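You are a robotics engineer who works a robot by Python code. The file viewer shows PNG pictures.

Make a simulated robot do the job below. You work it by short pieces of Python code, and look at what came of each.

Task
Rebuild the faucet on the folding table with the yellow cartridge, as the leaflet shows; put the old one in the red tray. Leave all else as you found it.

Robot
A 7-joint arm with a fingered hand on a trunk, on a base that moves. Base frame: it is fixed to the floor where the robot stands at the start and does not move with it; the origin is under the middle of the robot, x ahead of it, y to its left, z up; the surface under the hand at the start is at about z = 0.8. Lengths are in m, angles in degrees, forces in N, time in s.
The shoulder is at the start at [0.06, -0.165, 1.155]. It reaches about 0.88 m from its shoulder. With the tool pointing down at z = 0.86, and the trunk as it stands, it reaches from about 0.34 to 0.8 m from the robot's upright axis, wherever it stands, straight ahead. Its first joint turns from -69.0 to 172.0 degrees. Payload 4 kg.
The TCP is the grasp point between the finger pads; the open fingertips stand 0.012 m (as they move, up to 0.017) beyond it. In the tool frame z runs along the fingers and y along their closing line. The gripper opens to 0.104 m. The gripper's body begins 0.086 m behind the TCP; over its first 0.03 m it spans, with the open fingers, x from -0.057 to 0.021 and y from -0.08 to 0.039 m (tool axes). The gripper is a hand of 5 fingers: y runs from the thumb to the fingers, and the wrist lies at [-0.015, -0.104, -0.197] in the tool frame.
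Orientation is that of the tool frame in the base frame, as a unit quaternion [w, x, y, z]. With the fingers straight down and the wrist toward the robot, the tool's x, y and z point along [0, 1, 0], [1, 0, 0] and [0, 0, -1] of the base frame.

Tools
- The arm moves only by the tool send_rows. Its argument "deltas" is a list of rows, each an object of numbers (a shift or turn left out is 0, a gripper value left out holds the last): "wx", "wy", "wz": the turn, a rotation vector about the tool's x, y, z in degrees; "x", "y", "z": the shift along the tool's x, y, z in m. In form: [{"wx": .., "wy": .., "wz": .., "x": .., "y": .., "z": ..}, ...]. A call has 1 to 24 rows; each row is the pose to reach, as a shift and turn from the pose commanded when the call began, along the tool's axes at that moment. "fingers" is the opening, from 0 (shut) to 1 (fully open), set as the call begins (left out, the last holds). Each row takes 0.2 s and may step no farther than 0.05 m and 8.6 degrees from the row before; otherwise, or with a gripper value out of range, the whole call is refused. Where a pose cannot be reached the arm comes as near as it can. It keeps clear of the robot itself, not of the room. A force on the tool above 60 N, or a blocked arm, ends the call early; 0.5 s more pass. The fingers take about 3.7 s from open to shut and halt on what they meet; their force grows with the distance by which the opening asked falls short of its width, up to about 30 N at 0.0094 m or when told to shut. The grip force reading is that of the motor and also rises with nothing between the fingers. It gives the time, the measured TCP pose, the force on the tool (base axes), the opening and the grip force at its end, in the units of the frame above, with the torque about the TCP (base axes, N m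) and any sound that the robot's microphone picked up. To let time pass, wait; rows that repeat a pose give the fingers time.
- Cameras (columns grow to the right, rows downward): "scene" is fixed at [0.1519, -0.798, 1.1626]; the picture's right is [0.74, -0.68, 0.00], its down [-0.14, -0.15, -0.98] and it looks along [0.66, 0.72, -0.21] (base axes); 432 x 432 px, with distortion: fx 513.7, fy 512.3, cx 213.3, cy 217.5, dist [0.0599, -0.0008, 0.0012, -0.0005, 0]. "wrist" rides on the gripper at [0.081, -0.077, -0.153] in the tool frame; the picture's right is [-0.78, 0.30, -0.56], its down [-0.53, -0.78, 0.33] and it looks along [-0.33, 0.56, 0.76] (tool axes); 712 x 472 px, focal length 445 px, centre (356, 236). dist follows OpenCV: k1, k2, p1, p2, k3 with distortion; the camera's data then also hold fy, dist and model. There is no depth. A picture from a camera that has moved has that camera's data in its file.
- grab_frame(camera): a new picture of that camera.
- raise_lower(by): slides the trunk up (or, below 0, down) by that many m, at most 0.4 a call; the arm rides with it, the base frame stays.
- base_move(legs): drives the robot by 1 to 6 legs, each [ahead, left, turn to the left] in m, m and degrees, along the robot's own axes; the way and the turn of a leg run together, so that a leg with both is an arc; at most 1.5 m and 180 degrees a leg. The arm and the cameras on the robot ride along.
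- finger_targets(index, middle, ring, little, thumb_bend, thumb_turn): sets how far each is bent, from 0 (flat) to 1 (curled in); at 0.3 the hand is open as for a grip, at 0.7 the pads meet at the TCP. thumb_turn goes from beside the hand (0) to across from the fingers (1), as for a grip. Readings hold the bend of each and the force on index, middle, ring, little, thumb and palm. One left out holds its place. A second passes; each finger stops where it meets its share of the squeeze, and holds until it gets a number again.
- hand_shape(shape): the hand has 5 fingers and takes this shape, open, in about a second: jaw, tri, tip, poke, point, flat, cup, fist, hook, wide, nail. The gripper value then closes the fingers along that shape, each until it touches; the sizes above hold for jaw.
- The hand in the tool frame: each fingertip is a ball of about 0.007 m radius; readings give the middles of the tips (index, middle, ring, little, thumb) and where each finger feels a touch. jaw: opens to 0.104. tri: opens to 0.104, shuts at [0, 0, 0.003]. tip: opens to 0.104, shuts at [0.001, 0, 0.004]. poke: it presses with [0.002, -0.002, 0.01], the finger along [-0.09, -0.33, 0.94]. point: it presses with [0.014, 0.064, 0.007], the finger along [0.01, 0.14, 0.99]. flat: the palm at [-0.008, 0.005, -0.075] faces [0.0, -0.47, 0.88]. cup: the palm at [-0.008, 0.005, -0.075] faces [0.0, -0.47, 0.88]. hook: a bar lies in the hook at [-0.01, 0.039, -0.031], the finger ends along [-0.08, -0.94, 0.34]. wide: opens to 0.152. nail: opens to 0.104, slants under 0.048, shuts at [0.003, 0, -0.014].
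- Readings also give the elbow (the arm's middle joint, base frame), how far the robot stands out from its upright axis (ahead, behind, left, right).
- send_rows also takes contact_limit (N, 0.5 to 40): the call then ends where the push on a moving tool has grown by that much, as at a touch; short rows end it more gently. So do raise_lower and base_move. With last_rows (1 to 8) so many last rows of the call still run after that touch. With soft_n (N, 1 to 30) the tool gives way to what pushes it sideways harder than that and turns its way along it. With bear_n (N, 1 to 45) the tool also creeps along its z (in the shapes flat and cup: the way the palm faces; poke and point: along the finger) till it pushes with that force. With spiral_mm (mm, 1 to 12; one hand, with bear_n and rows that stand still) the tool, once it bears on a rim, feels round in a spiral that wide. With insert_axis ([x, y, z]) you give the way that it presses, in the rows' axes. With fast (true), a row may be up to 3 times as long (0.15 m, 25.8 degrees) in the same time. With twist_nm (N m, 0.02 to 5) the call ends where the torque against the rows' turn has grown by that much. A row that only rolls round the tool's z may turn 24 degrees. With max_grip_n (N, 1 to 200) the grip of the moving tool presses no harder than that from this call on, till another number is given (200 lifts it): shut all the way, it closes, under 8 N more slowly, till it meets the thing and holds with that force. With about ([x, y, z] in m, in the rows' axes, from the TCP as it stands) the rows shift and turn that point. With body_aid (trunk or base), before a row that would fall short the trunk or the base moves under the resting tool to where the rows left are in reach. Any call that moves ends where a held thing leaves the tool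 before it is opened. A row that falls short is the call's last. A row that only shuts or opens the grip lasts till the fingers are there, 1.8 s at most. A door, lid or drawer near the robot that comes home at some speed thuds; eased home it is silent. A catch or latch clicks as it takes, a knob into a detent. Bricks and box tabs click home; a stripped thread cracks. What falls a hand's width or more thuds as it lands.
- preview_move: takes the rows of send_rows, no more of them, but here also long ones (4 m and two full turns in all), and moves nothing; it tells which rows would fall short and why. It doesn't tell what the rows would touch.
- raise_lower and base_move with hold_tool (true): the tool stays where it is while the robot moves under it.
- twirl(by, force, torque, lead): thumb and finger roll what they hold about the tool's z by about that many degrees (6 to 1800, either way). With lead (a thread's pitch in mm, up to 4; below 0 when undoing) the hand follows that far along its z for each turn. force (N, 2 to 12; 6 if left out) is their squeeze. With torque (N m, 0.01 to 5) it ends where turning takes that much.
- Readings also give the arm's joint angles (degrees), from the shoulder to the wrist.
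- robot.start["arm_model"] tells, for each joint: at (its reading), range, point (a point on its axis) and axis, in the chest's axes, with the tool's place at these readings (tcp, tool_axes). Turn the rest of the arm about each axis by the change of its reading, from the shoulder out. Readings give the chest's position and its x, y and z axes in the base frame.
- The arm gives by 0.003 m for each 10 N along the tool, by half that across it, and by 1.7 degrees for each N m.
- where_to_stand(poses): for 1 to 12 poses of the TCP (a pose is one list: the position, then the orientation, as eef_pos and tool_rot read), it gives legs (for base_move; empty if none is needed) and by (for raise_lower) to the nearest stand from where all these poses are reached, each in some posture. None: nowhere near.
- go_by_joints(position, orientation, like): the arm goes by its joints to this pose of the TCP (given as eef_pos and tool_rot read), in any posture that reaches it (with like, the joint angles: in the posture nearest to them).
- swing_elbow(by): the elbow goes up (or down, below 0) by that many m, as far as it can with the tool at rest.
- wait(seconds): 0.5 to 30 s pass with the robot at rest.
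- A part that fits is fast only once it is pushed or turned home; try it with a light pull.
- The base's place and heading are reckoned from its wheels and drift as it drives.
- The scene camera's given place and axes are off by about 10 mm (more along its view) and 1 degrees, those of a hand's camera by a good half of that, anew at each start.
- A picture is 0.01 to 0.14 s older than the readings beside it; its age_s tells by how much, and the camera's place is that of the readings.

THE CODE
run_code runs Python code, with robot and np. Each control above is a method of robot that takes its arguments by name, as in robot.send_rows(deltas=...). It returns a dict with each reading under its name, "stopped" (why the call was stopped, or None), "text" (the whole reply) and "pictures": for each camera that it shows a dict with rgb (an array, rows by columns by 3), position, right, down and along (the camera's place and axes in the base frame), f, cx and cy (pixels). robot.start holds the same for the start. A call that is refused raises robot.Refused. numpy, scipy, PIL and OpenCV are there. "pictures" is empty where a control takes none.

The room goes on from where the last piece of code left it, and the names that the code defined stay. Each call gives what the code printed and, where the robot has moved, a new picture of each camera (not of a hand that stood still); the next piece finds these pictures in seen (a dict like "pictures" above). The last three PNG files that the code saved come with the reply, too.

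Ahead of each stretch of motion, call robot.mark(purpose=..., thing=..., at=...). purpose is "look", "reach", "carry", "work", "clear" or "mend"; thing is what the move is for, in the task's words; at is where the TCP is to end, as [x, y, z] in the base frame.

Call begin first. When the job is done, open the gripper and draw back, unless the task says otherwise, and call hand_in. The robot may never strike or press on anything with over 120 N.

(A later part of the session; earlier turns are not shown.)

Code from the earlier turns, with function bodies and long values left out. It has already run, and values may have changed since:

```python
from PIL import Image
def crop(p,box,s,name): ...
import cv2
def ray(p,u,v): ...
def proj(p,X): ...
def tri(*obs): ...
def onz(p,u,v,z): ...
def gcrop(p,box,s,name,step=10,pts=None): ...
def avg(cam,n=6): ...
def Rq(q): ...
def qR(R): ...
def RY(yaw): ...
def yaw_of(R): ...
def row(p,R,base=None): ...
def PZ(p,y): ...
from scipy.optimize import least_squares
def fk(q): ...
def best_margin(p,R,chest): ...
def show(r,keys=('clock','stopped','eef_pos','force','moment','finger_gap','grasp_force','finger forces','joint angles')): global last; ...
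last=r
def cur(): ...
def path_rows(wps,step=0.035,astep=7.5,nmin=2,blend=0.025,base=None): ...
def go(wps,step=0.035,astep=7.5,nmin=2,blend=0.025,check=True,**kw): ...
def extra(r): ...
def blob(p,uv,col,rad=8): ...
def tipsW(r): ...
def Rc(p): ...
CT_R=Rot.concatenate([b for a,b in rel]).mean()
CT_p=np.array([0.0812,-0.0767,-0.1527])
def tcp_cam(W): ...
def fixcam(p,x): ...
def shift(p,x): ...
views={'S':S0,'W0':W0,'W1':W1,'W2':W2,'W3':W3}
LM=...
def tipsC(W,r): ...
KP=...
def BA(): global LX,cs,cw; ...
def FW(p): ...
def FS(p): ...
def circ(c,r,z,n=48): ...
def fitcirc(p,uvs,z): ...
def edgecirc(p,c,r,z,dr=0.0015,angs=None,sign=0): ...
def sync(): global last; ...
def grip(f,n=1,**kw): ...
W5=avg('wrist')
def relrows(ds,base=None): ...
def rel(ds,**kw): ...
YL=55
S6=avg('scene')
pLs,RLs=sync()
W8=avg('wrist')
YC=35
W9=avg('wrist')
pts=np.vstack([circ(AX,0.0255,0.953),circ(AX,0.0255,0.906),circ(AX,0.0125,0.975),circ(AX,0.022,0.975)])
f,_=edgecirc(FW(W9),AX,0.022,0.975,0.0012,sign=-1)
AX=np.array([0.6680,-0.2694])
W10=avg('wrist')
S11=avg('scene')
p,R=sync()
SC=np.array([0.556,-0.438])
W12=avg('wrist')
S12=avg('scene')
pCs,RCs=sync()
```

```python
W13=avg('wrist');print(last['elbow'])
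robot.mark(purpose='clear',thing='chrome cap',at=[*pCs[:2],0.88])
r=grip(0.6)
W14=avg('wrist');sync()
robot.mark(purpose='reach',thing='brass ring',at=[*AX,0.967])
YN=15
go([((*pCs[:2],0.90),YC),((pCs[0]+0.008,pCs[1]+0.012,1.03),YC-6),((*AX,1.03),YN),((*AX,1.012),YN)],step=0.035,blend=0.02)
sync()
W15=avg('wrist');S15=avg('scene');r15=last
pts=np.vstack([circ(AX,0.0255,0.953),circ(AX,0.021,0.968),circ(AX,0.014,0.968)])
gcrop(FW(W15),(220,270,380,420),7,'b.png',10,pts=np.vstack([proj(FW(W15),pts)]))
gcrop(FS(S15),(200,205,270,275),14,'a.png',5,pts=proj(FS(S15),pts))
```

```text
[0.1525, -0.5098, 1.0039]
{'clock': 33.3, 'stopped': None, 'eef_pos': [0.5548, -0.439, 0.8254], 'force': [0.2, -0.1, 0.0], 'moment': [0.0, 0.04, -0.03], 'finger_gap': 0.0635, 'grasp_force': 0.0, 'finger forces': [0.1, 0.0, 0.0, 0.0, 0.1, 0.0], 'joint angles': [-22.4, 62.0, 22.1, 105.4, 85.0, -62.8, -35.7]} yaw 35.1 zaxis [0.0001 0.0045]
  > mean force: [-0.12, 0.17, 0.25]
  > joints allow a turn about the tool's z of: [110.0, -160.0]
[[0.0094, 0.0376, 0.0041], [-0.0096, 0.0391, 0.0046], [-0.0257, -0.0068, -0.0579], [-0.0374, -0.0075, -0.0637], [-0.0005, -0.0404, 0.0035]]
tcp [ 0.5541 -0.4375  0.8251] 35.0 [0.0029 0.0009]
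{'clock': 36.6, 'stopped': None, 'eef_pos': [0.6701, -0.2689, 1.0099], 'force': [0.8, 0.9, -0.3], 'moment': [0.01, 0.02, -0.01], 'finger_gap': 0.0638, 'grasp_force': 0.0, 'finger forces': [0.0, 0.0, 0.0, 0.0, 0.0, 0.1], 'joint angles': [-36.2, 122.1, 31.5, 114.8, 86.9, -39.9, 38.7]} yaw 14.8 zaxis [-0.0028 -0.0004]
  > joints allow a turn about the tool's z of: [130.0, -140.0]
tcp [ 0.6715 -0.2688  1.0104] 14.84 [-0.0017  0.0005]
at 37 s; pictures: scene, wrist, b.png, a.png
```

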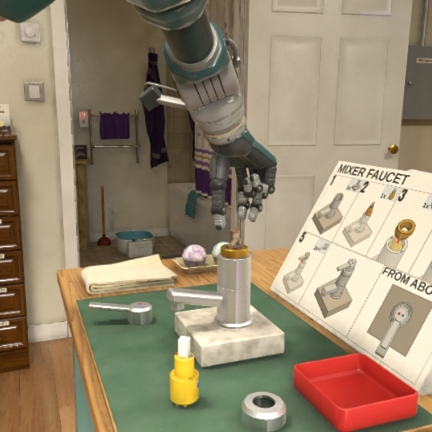

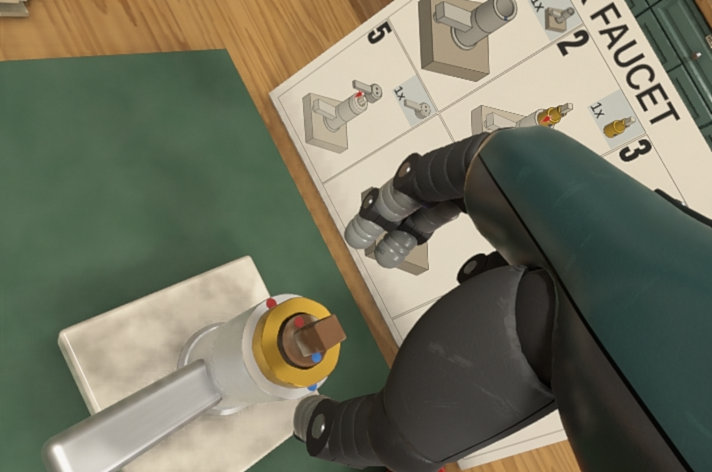

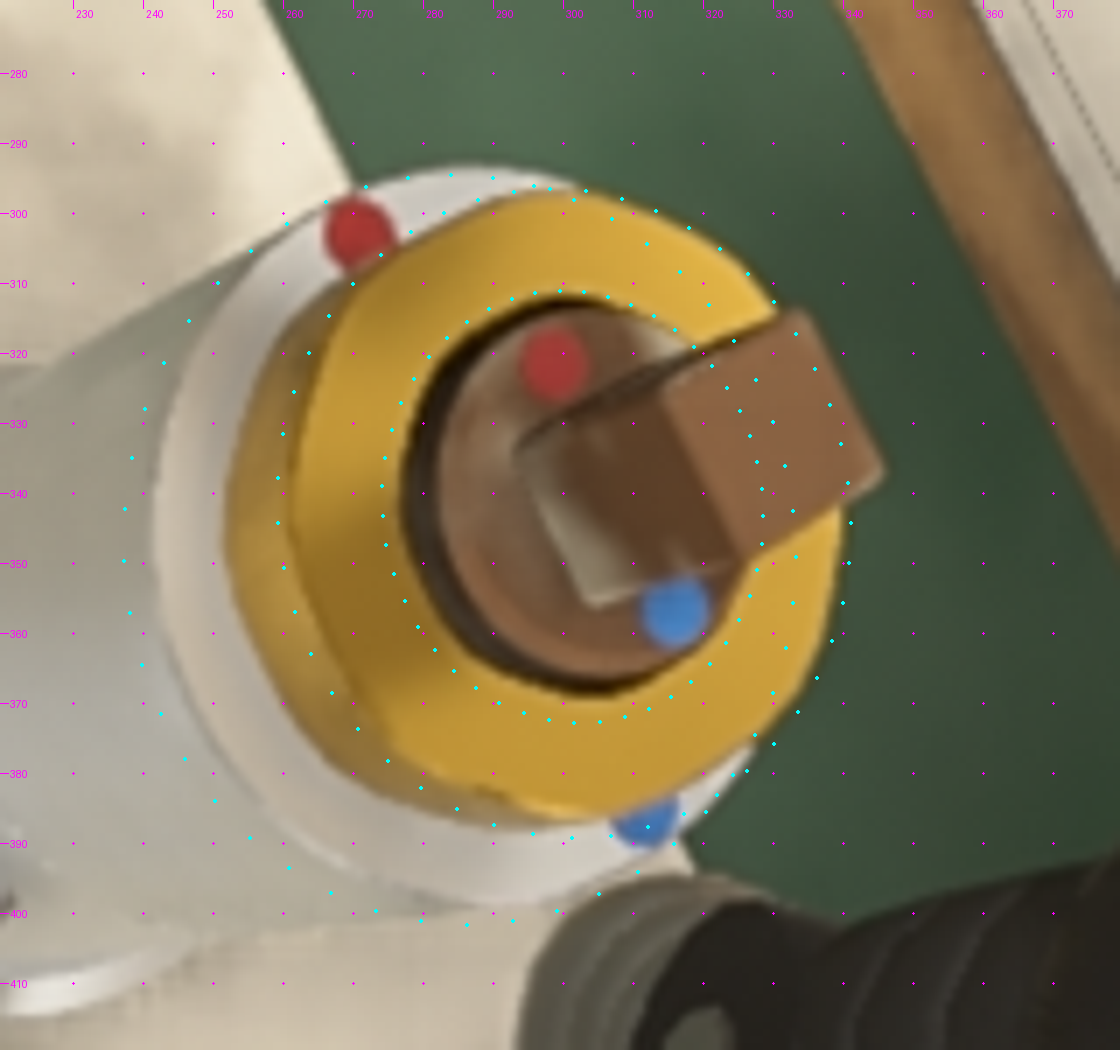

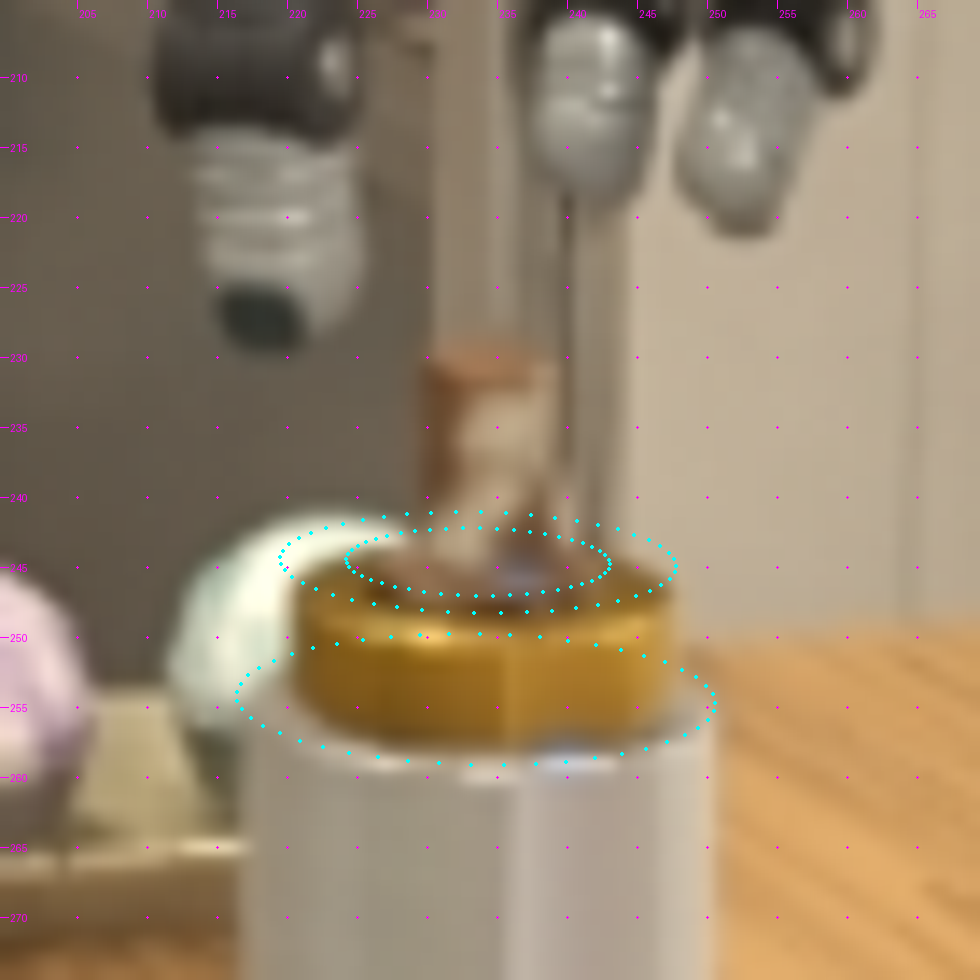

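```python
views.update(W9=W9,W15=W15,W13=W13,W12=W12)
LM['ostem']={'S':(234.3,230.3),'W9':(330.1,329.0),'W15':(330.2,331.4)}
LM['ored']={'W9':(304.3,317.3),'W15':(298.7,321.5)}
LM['oblue']={'W9':(310.5,356.1),'W15':(316,356.9)}
LM['cred']['W13']=(137.5,25.5)
LM['leaf']['W9']=(345,146);LM['leaf']['W15']=(268.5,93.5)
LM['slab_tl']['W9']=(94,279.5);LM['slab_tl']['W15']=(58,332.5)
gcrop(FW(W13),(60,0,240,210),5,'a.png',10)
gcrop(FW(W12),(60,0,240,230),5,'b.png',10)
crop(W15,(440,60,680,190),6,'c.png')
del LM['cred']['W13']
BA()
```

```text
cw [ 0.002   0.0036  0.0098 -0.0033 -0.0004  0.0077] [0.0007 0.0007 0.0009 0.0027 0.0023 0.0029] 
cs [-0.003   0.0019 -0.006   0.0042 -0.0073 -0.0107] odo [ 0.0025  0.0004 -0.0003] cost 24.67616581018074
red [ 0.669  -0.2648  1.0037] [0.0006 0.0005 0.0009] {'S': [0.2, -0.1], 'W0': [-0.1, 0.0], 'W1': [0.0, 0.4], 'W2': [0.1, -1.0], 'W3': [-0.3, -0.2], 'W4': [0.2, 0.2]}
blue [ 0.6646 -0.276   1.0037] [0.0006 0.0005 0.0009] {'S': [0.1, 0.0], 'W0': [-0.0, 0.1], 'W1': [0.1, 0.5], 'W2': [0.1, -1.0], 'W3': [-0.3, -0.1], 'W4': [0.2, 0.1]}
slab_tl [ 0.6231 -0.1849  0.8468] [0.0006 0.0006 0.0019] {'S': [0.0, -0.1], 'W0': [0.3, 0.3], 'W1': [-0.6, 0.2], 'W2': [0.2, -0.5], 'W9': [-0.4, 0.1], 'W15': [0.6, -0.2]}
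slab_tn [ 0.5765 -0.3039  0.8446] [0.0009 0.0007 0.002 ] {'S': [-0.2, 0.3], 'W0': [-0.6, -0.2], 'W1': [0.1, -2.4], 'W2': [0.2, -2.2], 'W3': [-1.2, 1.3]}
slab_tr [ 0.6946 -0.3512  0.8477] [0.0014 0.001  0.002 ] {'S': [0.2, -0.1], 'W0': [0.5, 0.3], 'W1': [0.0, 0.7], 'W2': [-0.1, -1.3]}
slab_bn [ 0.5764 -0.3041  0.8159] [0.001  0.0009 0.0023] {'S': [-0.2, 0.0], 'W0': [-0.1, -0.1], 'W1': [0.2, 0.0]}
cred [ 0.5044 -0.3406  0.8723] [0.0006 0.0007 0.0018] {'S': [0.1, 0.0], 'W0': [-0.0, -0.2], 'W1': [-0.0, 0.1]}
cstem [ 0.5092 -0.348   0.8941] [0.0008 0.0008 0.002 ] {'S': [-0.3, 0.1], 'W0': [0.2, 0.0], 'W1': [0.0, -0.1]}
leaf [ 0.9102 -0.1338  0.8075] [0.003  0.0016 0.0034] {'S': [0.3, -0.4], 'W1': [0.4, 0.3], 'W2': [-0.3, -0.6], 'W3': [-0.1, 1.2], 'W9': [-0.4, -0.7], 'W15': [-0.0, -0.1]}
matfl [0.5762 0.0548 0.8109] [0.0012 0.0036 0.0037] {'S': [-0.3, -0.2], 'W3': [0.0, 0.1]}
ostem [ 0.6686 -0.2717  0.9899] [0.0008 0.0006 0.0014] {'S': [0.3, -0.0], 'W9': [0.7, -0.2], 'W15': [-0.7, 0.4]}
ored [ 0.672  -0.2632  0.9691] [0.0008 0.0005 0.0018] {'W9': [0.8, -0.0], 'W15': [-0.6, 0.1]}
oblue [ 0.6651 -0.28    0.9694] [0.0007 0.0005 0.0017] {'W9': [0.5, -0.0], 'W15': [-0.4, 0.1]}
[('S', [0.0, 0.7]), ('S', [-0.1, 0.3]), ('S', [-0.2, -0.2]), ('S', [0.3, -1.1]), ('S', [-0.2, 0.2]), ('S', [-0.7, 0.7]), ('S', [-0.1, -0.0]), ('S', [-0.3, -0.2]), ('S', [-0.3, 0.2]), ('S', [-0.6, -0.4]), ('W3', [0.3, -2.9]), ('W3', [-3.1, -3.2])]
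at 37 s; pictures: a.png, b.png, c.png
```

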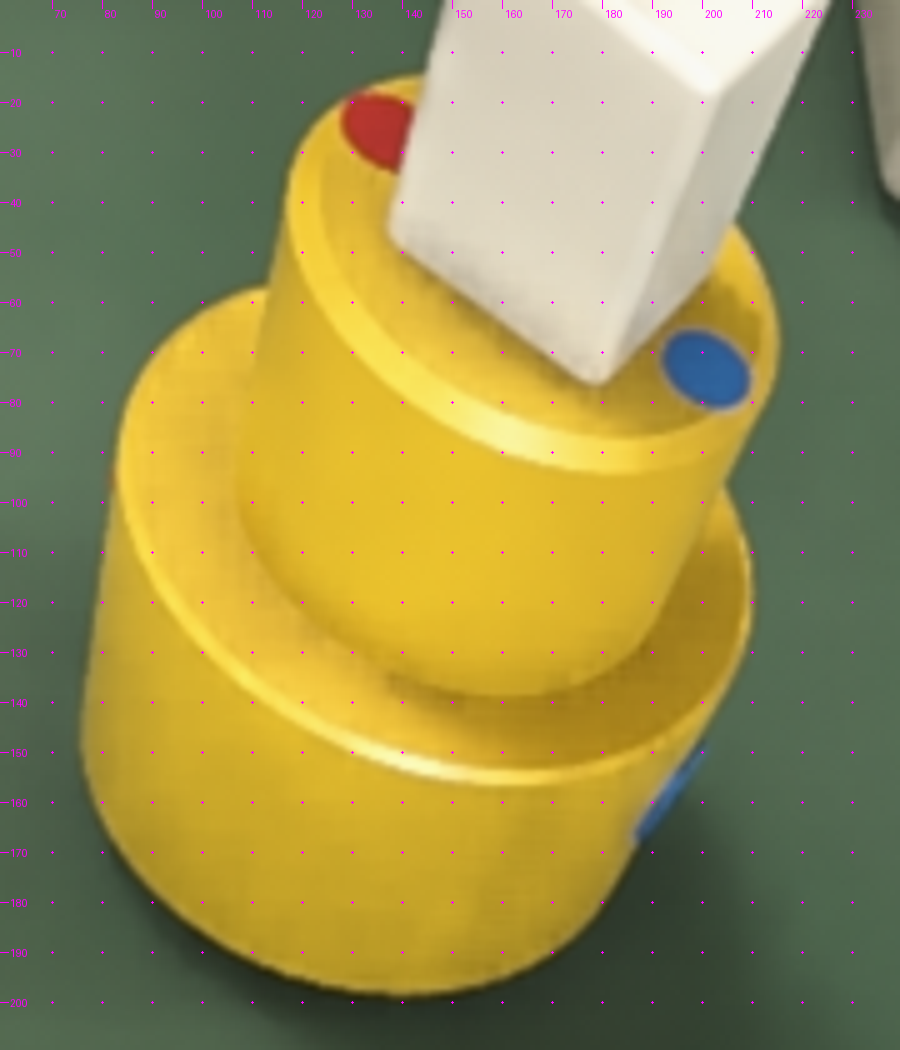

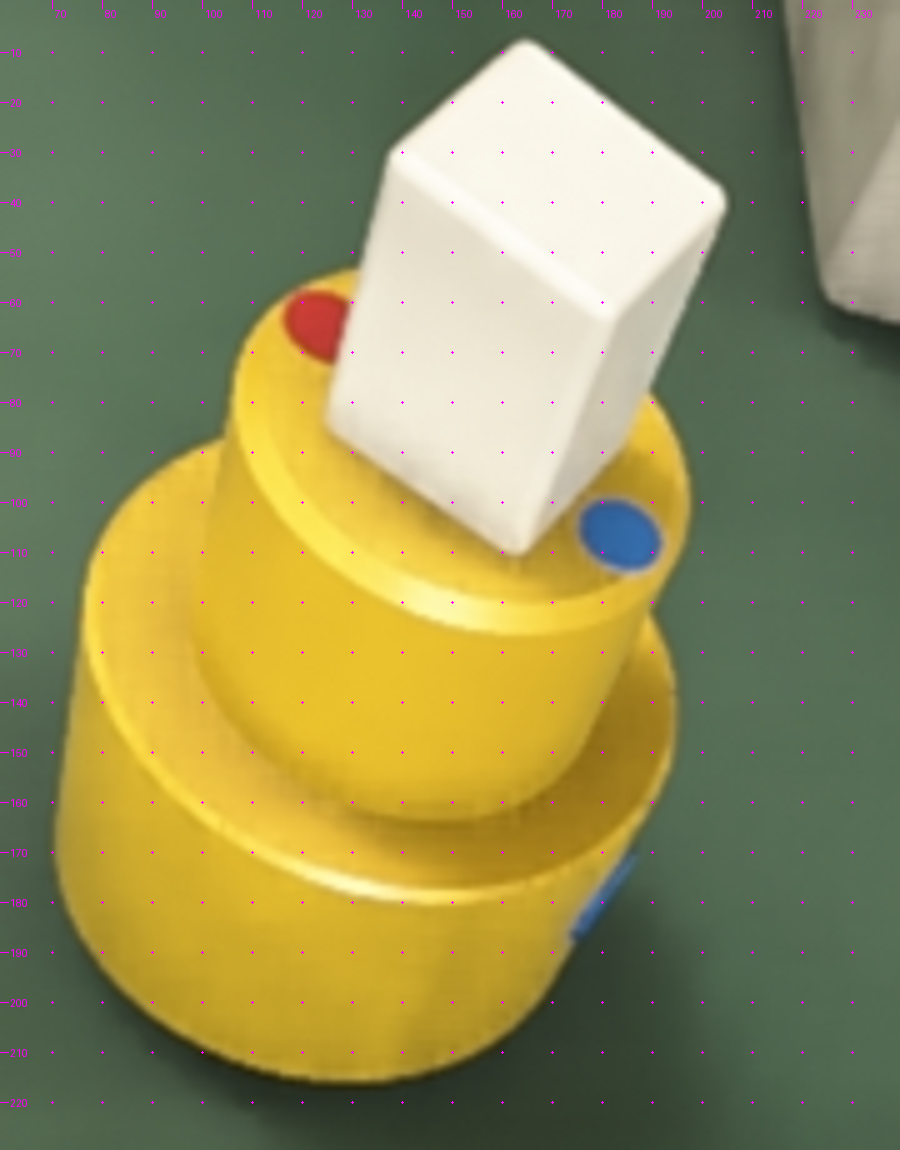

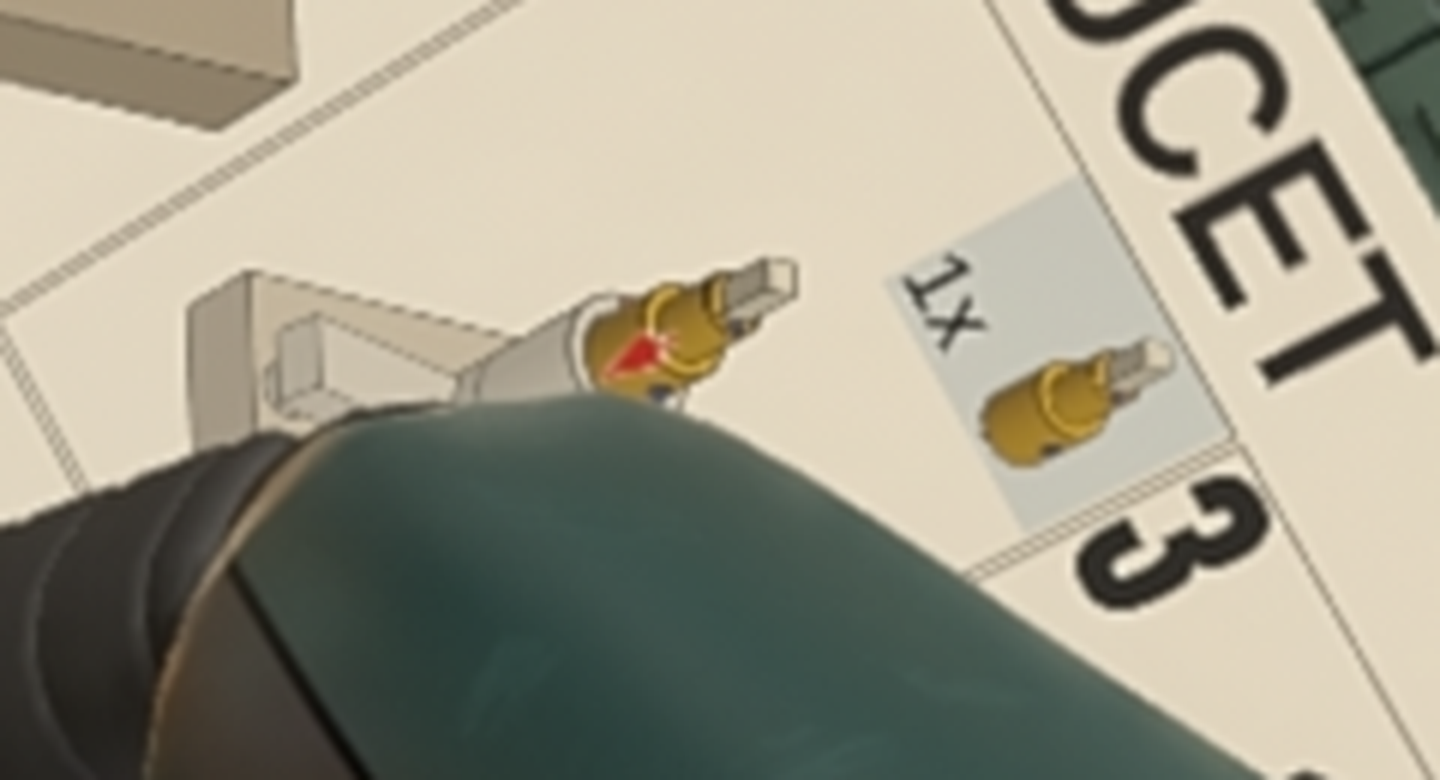

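```python
views.update(W5=W5)
LM['cred']['W13']=(136.3,26);LM['cred']['W12']=(124.3,65)
LM['cblue']={'S':(190.6,355.2),'W13':(200.8,73.3),'W12':(183.6,106.5)}
LM['cstem']['W12']=(171,33.8)
LM['slab_tn'].pop('W1');LM['slab_tn'].pop('W2')
GC=[] # in-hand constraints: (picture, pixel, point in tool frame, sigma xy)
mid=(np.array(blob(W5,(375,294),'r',13))+np.array(blob(W5,(366,322),'b',13)))/2
GC.append((mid,np.array([0.0005,0.0002,-0.011])))
f,uvs=edgecirc(FW(W10),AX+[0,-0.001],0.0223,0.975,0.002,sign=-1,angs=range(0,260,10));print(f)
GC.append((proj(FW(W10),[*f[0],0.975]),np.array([0.0,0.001,-0.0103])))
TC={'position':CT_p,'f':W5['f'],'cx':W5['cx'],'cy':W5['cy']};TC['right'],TC['down'],TC['along']=CT_R.as_matrix().T
def BA():
    global cw,cs,LX,VC
    names=list(LM);vn=[k for k in views if k!='S'];nv=len(vn)
    X0=np.array([tri(*[(FS(views[k]) if k=='S' else FW(views[k]),*uv) for k,uv in LM[n].items()])[0] for n in names])
    def cams(x):
        C={'S':fixcam(views['S'],x[6:12])}
        for i,k in enumerate(vn):
            c=fixcam(views[k],x[:6]+x[15+6*i:21+6*i]);C[k]=shift(c,x[12:15]) if k=='W0' else c
        return C
    o0=15+6*nv
    def res(x):
        C=cams(x);X=x[o0:].reshape(-1,3);o=[]
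        for n,Xi in zip(names,X):
            s=0.3 if ('red' in n or 'blue' in n) else 0.7
            for k,uv in LM[n].items(): o+=list((proj(C[k],Xi)-uv)/s)
        for k,Xi,uv,s in KP: o+=list((proj(C[k] if k=='S' else fixcam(views[k],x[:6]),Xi)-uv)/s)
        for uv,Xi in GC: o+=list((proj(fixcam(TC,x[:6]),Xi)-uv)/1.8)
        return np.r_[o,x[:3]/0.005,x[3:6]/0.009,x[6:9]/0.008,x[9:12]/0.015,x[12:14]/0.004,x[14]/0.008,(x[15:o0].reshape(-1,6)/[.0006,.0006,.0006,.0017,.0017,.0017]).ravel()]
    s=least_squares(res,np.r_[cw,cs,np.zeros(o0-12),X0.ravel()],x_scale=0.001,max_nfev=12)
    sd=np.sqrt(np.diag(np.linalg.inv(s.jac.T@s.jac)))
    cw,cs=s.x[:6],s.x[6:12];LX=dict(zip(names,s.x[o0:].reshape(-1,3)))
    print('cw',cw.round(4),sd[:6].round(4),'\ncs',cs.round(4),'odo',s.x[12:15].round(4),'cost',s.cost)
    VC=cams(s.x)
    for i,n in enumerate(names): print(n,LX[n].round(4),sd[o0+3*i:o0+3+3*i].round(4),max(np.abs(proj(VC[k],LX[n])-uv).max() for k,uv in LM[n].items()).round(2))
    print([(proj(fixcam(TC,cw),Xi)-uv).round(1) for uv,Xi in GC])
BA()
for a,b in(('cred','cblue'),('ored','oblue'),('red','blue')):
    d=LX[a]-LX[b];print(a,np.degrees(np.arctan2(d[1],d[0])),np.linalg.norm(d),(LX[a]+LX[b])/2)
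```

```text
(array([ 0.6679, -0.2708]), np.float64(0.0226), np.float64(0.0023))
cw [ 0.0023  0.0023  0.0093 -0.0037 -0.0049  0.0048] [0.0005 0.0006 0.001  0.0026 0.0024 0.0026] 
cs [-0.002   0.0017 -0.007   0.0038 -0.0096 -0.0073] odo [ 0.0016 -0.0001 -0.0008] cost 15.463409358035028
red [ 0.6689 -0.2636  1.0033] [0.0006 0.0005 0.0007] 0.09
blue [ 0.6646 -0.2749  1.0033] [0.0006 0.0005 0.0007] 0.1
slab_tl [ 0.6222 -0.1834  0.8463] [0.0009 0.0008 0.0015] 0.6
slab_tn [ 0.5758 -0.3031  0.8447] [0.0008 0.0007 0.0013] 0.3
slab_tr [ 0.6944 -0.3499  0.8466] [0.0011 0.0008 0.0015] 0.63
slab_bn [ 0.5753 -0.3032  0.8156] [0.001  0.0008 0.0016] 0.31
cred [ 0.5035 -0.3399  0.8721] [0.0007 0.0006 0.0011] 0.11
cstem [ 0.5083 -0.3474  0.8939] [0.0008 0.0007 0.0011] 0.4
leaf [ 0.9097 -0.1313  0.8059] [0.0026 0.0017 0.0028] 0.57
matfl [0.5739 0.0538 0.812 ] [0.0015 0.0029 0.0028] 0.09
ostem [ 0.6689 -0.2704  0.9897] [0.0008 0.0006 0.0011] 0.33
ored [ 0.6716 -0.2617  0.9698] [0.0012 0.0006 0.002 ] 0.19
oblue [ 0.665  -0.2786  0.9697] [0.0011 0.0007 0.0021] 0.06
cblue [ 0.5137 -0.3551  0.8724] [0.0008 0.0007 0.0012] 0.06
[array([ 0.6, -1.5]), array([-1.3,  1.4])]
cred 123.78634713965319 0.018295633960369 [ 0.508586   -0.34754671  0.87227272]
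ored 68.64741751879677 0.018133454872529778 [ 0.66832826 -0.27016808  0.96978462]
red 68.93170827813223 0.01210321516403042 [ 0.66675568 -0.26920962  1.00327436]
at 37 s; pictures: none, as the robot has not moved
```

```python
AX=np.array([0.6686,-0.2703])
robot.mark(purpose='reach',thing='brass ring',at=[*AX,0.966])
go([((AX[0]+0.001,AX[1],0.9665),YN)],step=0.015,fingers=0.52)
p,R=sync()
```

```text
{'clock': 37.9, 'stopped': None, 'eef_pos': [0.6675, -0.2721, 0.9676], 'force': [-0.5, -0.5, 0.3], 'moment': [0.0, 0.02, 0.0], 'finger_gap': 0.053, 'grasp_force': 0.2, 'finger forces': [0.0, 0.1, 0.0, 0.1, 0.1, 0.0], 'joint angles': [-40.8, 121.8, 29.3, 116.0, 77.5, -35.5, 45.0]} yaw 15.0 zaxis [ 0.0032 -0.0024]
  > joints allow a turn about the tool's z of: [130.0, -140.0]
tcp [ 0.668  -0.2715  0.9658] 14.94 [ 0.003 -0.004]
at 38 s; pictures: scene, wrist
```

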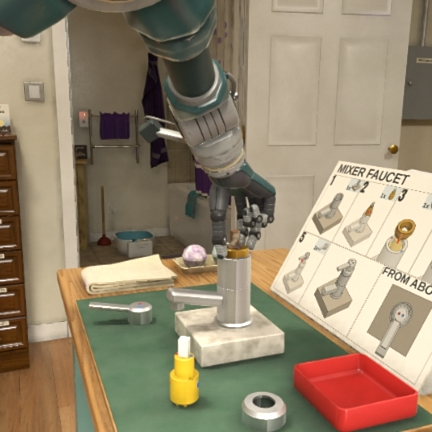

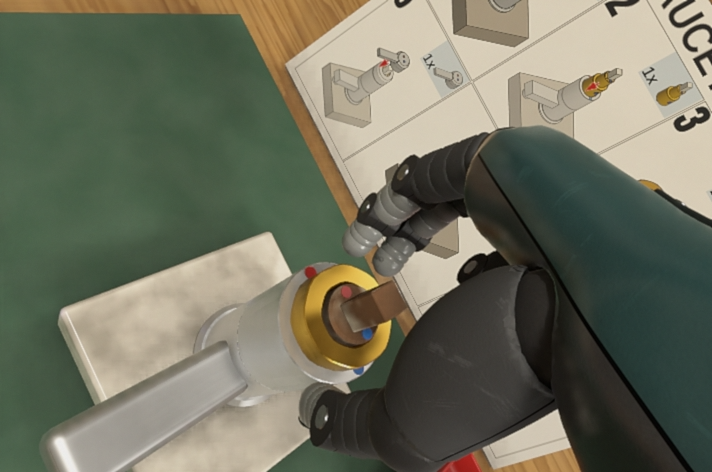

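```python
W16=avg('wrist')
r=rel([(0.0007,0.001,-0.001)],fingers=0,max_grip_n=22)
pN,RN=sync();W17=avg('wrist');S17=avg('scene');print(r['fingertips'])
gcrop(FS(S17),(200,205,270,275),14,'a.png',5)
```

```text
{'clock': 39.3, 'stopped': None, 'eef_pos': [0.668, -0.2711, 0.9664], 'force': [-0.7, -0.9, 0.9], 'moment': [0.02, -0.01, -0.03], 'finger_gap': 0.0348, 'grasp_force': 21.8, 'finger forces': [9.8, 8.5, 0.0, 0.0, 18.9, 0.1], 'joint angles': [-41.2, 122.2, 29.5, 115.9, 77.1, -35.2, 45.5]} yaw 15.0 zaxis [ 0.0032 -0.0024]
  > touch: [[0.0079, 0.0189, 0.0042], [-0.0076, 0.0192, 0.0025], -, -, [0.0, -0.0215, 0.0022]]
  > joints allow a turn about the tool's z of: [120.0, -140.0]
tcp [ 0.669  -0.2711  0.9646] 14.88 [ 0.0037 -0.0043]
[[0.0079, 0.0238, 0.0039], [-0.0089, 0.0234, 0.0031], [-0.0249, -0.0075, -0.0579], [-0.0357, -0.0076, -0.0638], [-0.0005, -0.0253, 0.0014]]
at 39 s; pictures: scene, wrist, a.png
```

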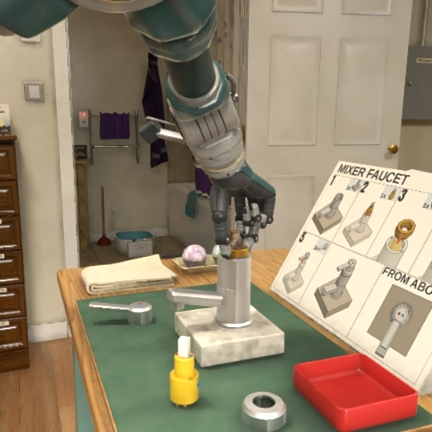

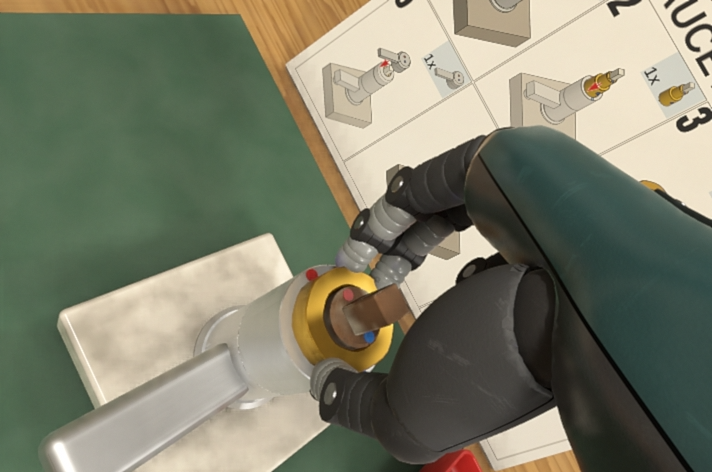

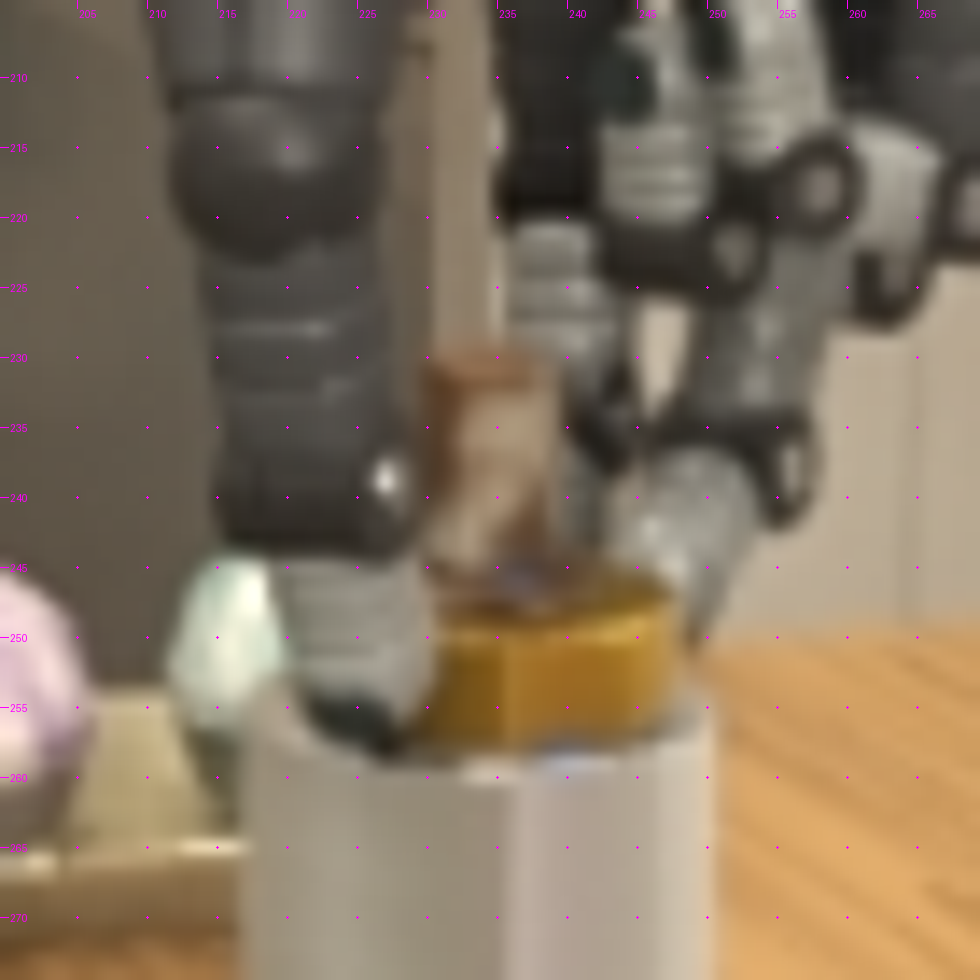

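```python
robot.mark(purpose='work',thing='brass ring',at=[*AX,0.971])
r=rel([(0,0,0.0012*i) for i in range(1,6)],contact_limit=10)
sync();print(r['fingertips'])
W18=avg('wrist');S18=avg('scene')
gcrop(FS(S18),(200,205,270,275),14,'a.png',5)
```

```text
{'clock': 41.1, 'stopped': "stopped in row 5: the force on the tool changed by as much as was asked; the commanded pose now lies on the row's line, as far along as the tool got", 'eef_pos': [0.6684, -0.2707, 0.9675], 'force': [-0.2, -1.6, -4.3], 'moment': [-0.02, 0.03, -0.03], 'finger_gap': 0.0311, 'grasp_force': 21.5, 'finger forces': [9.7, 9.2, 0.0, 0.0, 19.0, 0.0], 'joint angles': [-40.9, 122.1, 29.4, 116.0, 77.3, -35.4, 45.4]} yaw 15.0 zaxis [ 0.006  -0.0021]
  > touch: [[0.0089, 0.0189, 0.004], [-0.0064, 0.018, 0.0036], -, -, [0.0002, -0.021, 0.0032]]
  > joints allow a turn about the tool's z of: [120.0, -140.0]
  > stopped in row 5: the force on the tool changed by as much as was asked; the commanded pose now lies on the row's line, as far along as the tool got
tcp [ 0.6686 -0.2717  0.9667] 14.79 [ 0.0049 -0.0046]
[[0.0091, 0.0226, 0.0047], [-0.0091, 0.022, 0.0033], [-0.0252, -0.0037, -0.0645], [-0.0367, -0.006, -0.0702], [0.0003, -0.0262, 0.0033]]
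at 41 s; pictures: scene, wrist, a.png
```

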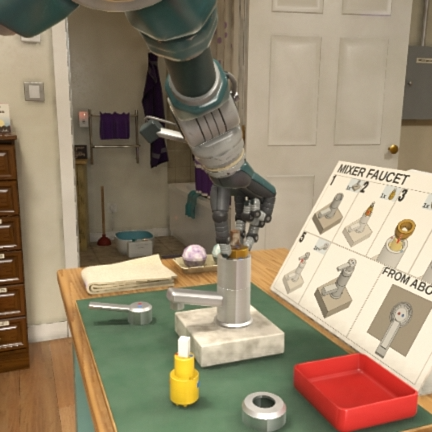

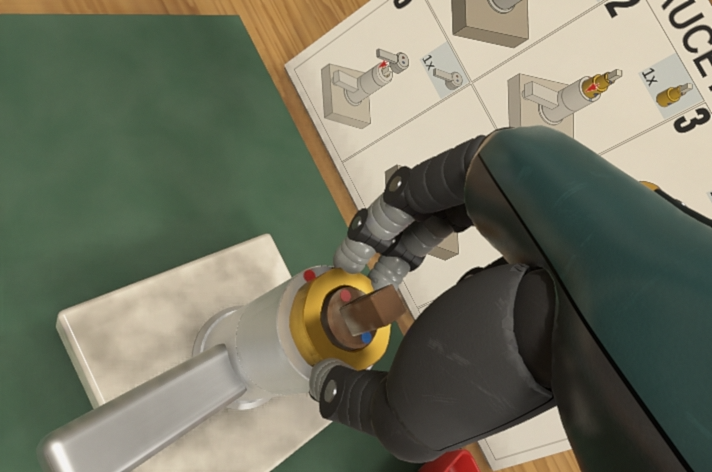

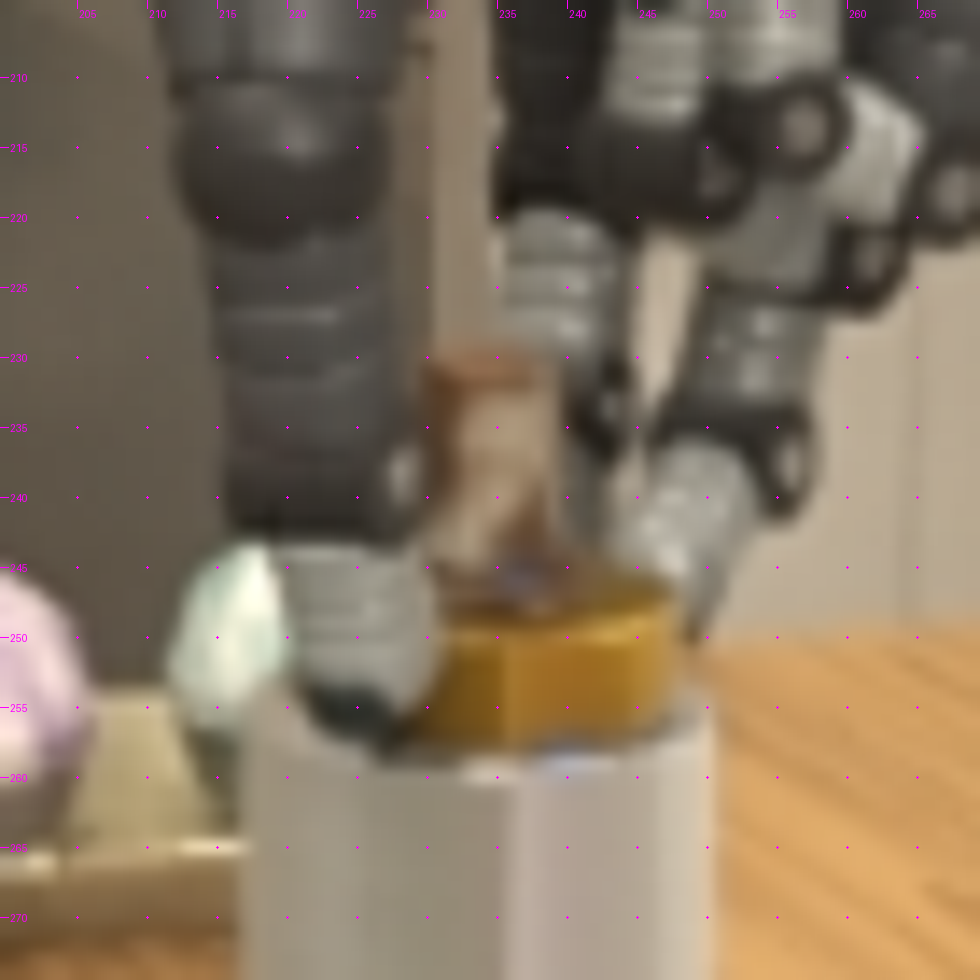

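```python
robot.mark(purpose='work',thing='brass ring',at=[*AX,0.966])
rows=[dict(wz=-a,z=0.001) for a in (3,7,12,18,25,32,39,45)]
print(robot.preview_move(deltas=rows)['text'][:200])
r=robot.send_rows(deltas=rows,twist_nm=0.6);show(r);extra(r);sync();print(r['fingertips'])
W19=avg('wrist');S19=avg('scene')
gcrop(FS(S19),(200,205,270,275),14,'a.png',5)
def top(p,z,c=None,h=0.032,n=480):
    c=AX if c is None else c
    g=np.linspace(-h,h,n);X,Y=np.meshgrid(g,-g)
    uv=proj(p,np.stack([c[0]+X.ravel(),c[1]+Y.ravel(),np.full(X.size,z)],1)).reshape(n,n,2).astype(np.float32)
    im=cv2.remap(p['rgb'],uv[...,0],uv[...,1],cv2.INTER_CUBIC)
    cv2.drawMarker(im,(n//2,n//2),(0,255,255),cv2.MARKER_CROSS,14,1);return im
Image.fromarray(np.hstack([top(FW(W),0.9655) for W in (W16,W18,W19)])).save('b.png')
```

```text
every row is in reach
fingertips at the last pose, as now bent (base frame): [[0.672, -0.246, 0.963], [0.687, -0.256, 0.963], [0.688, -0.286, 1.032], [0.698, -0.294, 1.037], [0.656, -0.293, 0.964]]
{'clock': 43.2, 'stopped': None, 'eef_pos': [0.6677, -0.2696, 0.9672], 'force': [-2.3, 0.7, 0.3], 'moment': [0.03, 0.02, -0.04], 'finger_gap': 0.0303, 'grasp_force': 21.9, 'finger forces': [11.5, 12.8, 0.0, 0.1, 20.0, 0.0], 'joint angles': [-55.3, 117.8, 45.3, 99.5, 129.4, -44.9, -44.6]} yaw 60.1 zaxis [0.0024 0.0014]
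  > touch: [[0.0079, 0.019, 0.0041], [-0.0062, 0.0187, 0.0046], -, -, [-0.0025, -0.0202, 0.0027]]
  > joints allow a turn about the tool's z of: [30.0, -90.0]
tcp [ 0.6678 -0.2691  0.9667] 60.29 [0.0045 0.0035]
[[0.011, 0.0224, 0.0037], [-0.0086, 0.0229, 0.0049], [-0.0252, -0.0037, -0.0645], [-0.0367, -0.006, -0.0702], [-0.0033, -0.0249, 0.003]]
at 43 s; pictures: scene, wrist, a.png, b.png
```

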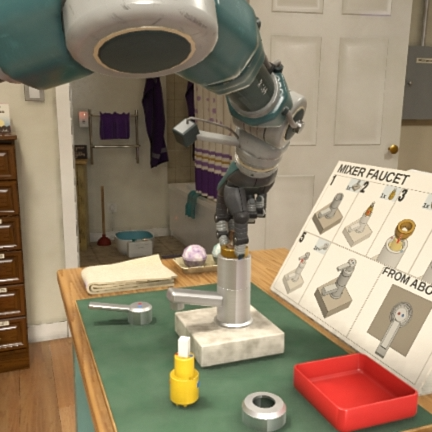

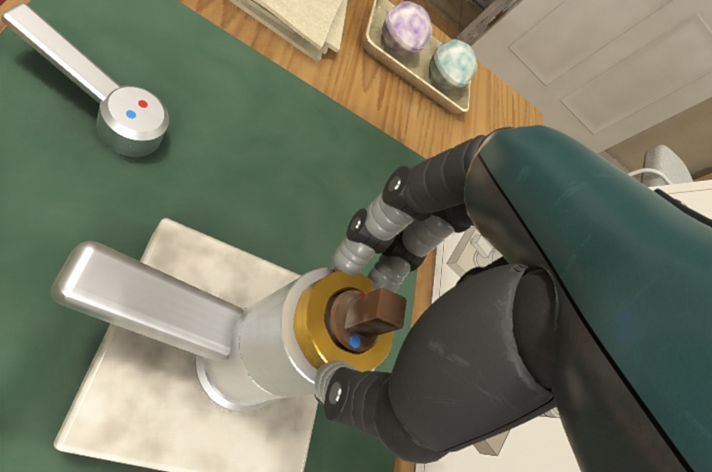

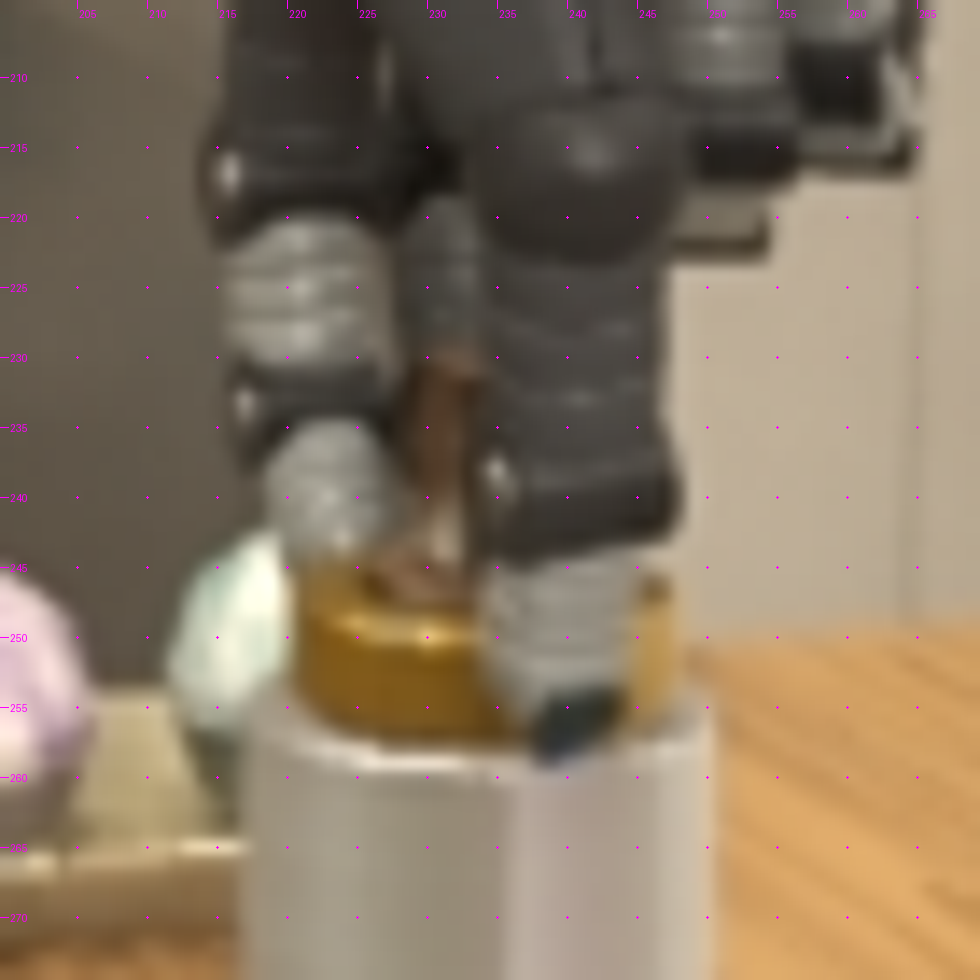

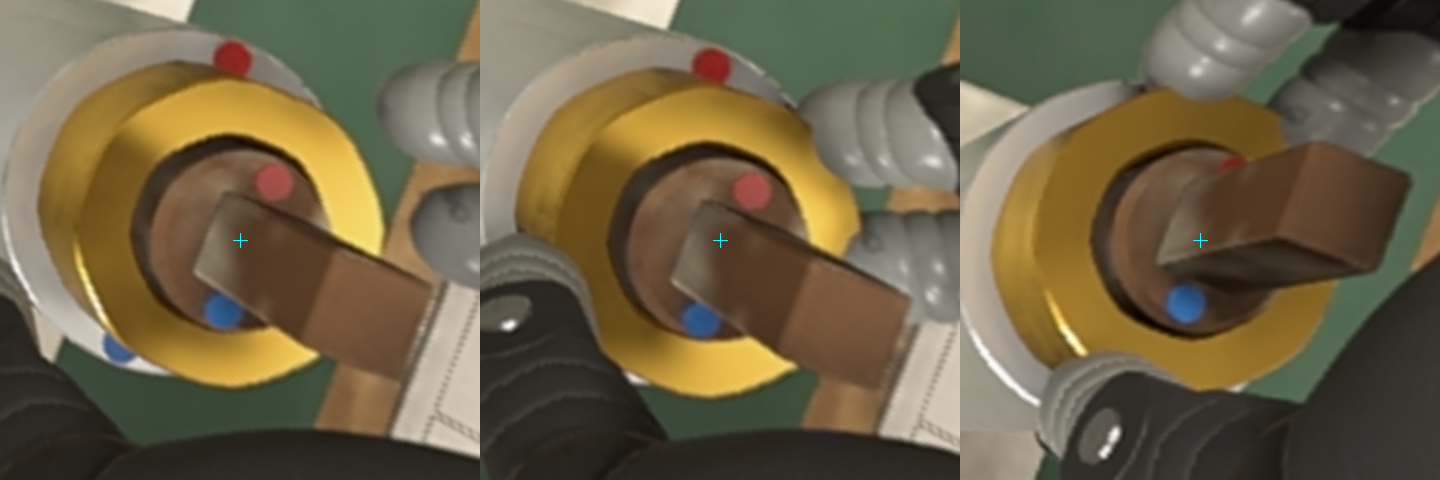

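```python
def turnrows(da,dz=0,dxy=(0,0),step=8.0):
    """turn by da (anticlockwise from above), rising dz"""
    n=int(np.ceil(abs(da)/step+1));w=np.ones(n);w[0]=w[-1]=0.5;ts=np.cumsum(w)/w.sum()
    d=cur()[1].inv().apply([dxy[0],dxy[1],dz])
    return [dict(wz=float(-da*t),x=float(d[0]*t),y=float(d[1]*t),z=float(d[2]*t)) if np.any(d) else dict(wz=float(-da*t)) for t in ts]
rows=turnrows(65,0.0005)
print(robot.preview_move(deltas=rows)['text'][:100])
r=robot.send_rows(deltas=rows,twist_nm=0.6,contact_limit=10);show(r);extra(r);sync();print(r['fingertips'],r['elbow'])
turned=110
W20=avg('wrist');S20=avg('scene')
gcrop(FS(S20),(200,205,270,275),14,'a.png',5)
for da in(-120,-150,-180,-200): print(da,robot.preview_move(deltas=turnrows(da,step=16))['text'].split('\n')[0][:150])
```

```text
every row is in reach
fingertips at the last pose, as now bent (base frame): [[0.648, -0.258, 0.963]
{'clock': 45.6, 'stopped': None, 'eef_pos': [0.6682, -0.2695, 0.9676], 'force': [-0.3, -0.6, -1.6], 'moment': [0.04, 0.04, -0.07], 'finger_gap': 0.0308, 'grasp_force': 22.1, 'finger forces': [11.7, 10.4, 0.0, 0.1, 20.8, 0.0], 'joint angles': [-66.5, 136.6, 49.5, 72.4, 149.4, -85.8, -112.4]} yaw 125.2 zaxis [ 0.0044 -0.0007]
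  > touch: [[0.008, 0.0191, 0.0041], [-0.0063, 0.0171, 0.0039], -, -, [0.0008, -0.021, 0.003]]
  > joints allow a turn about the tool's z of: [100.0, -30.0]
tcp [ 0.6697 -0.2691  0.9675] 125.19 [0.0029 0.0017]
[[0.0085, 0.0232, 0.0046], [-0.0085, 0.0223, 0.0041], [-0.0252, -0.0037, -0.0645], [-0.0367, -0.006, -0.0702], [0.0011, -0.026, 0.0035]] [0.4373, -0.4275, 1.2472]
-120 every row is in reach
-150 every row is in reach
-180 every row is in reach
-200 every row is in reach
at 46 s; pictures: scene, wrist, a.png
```

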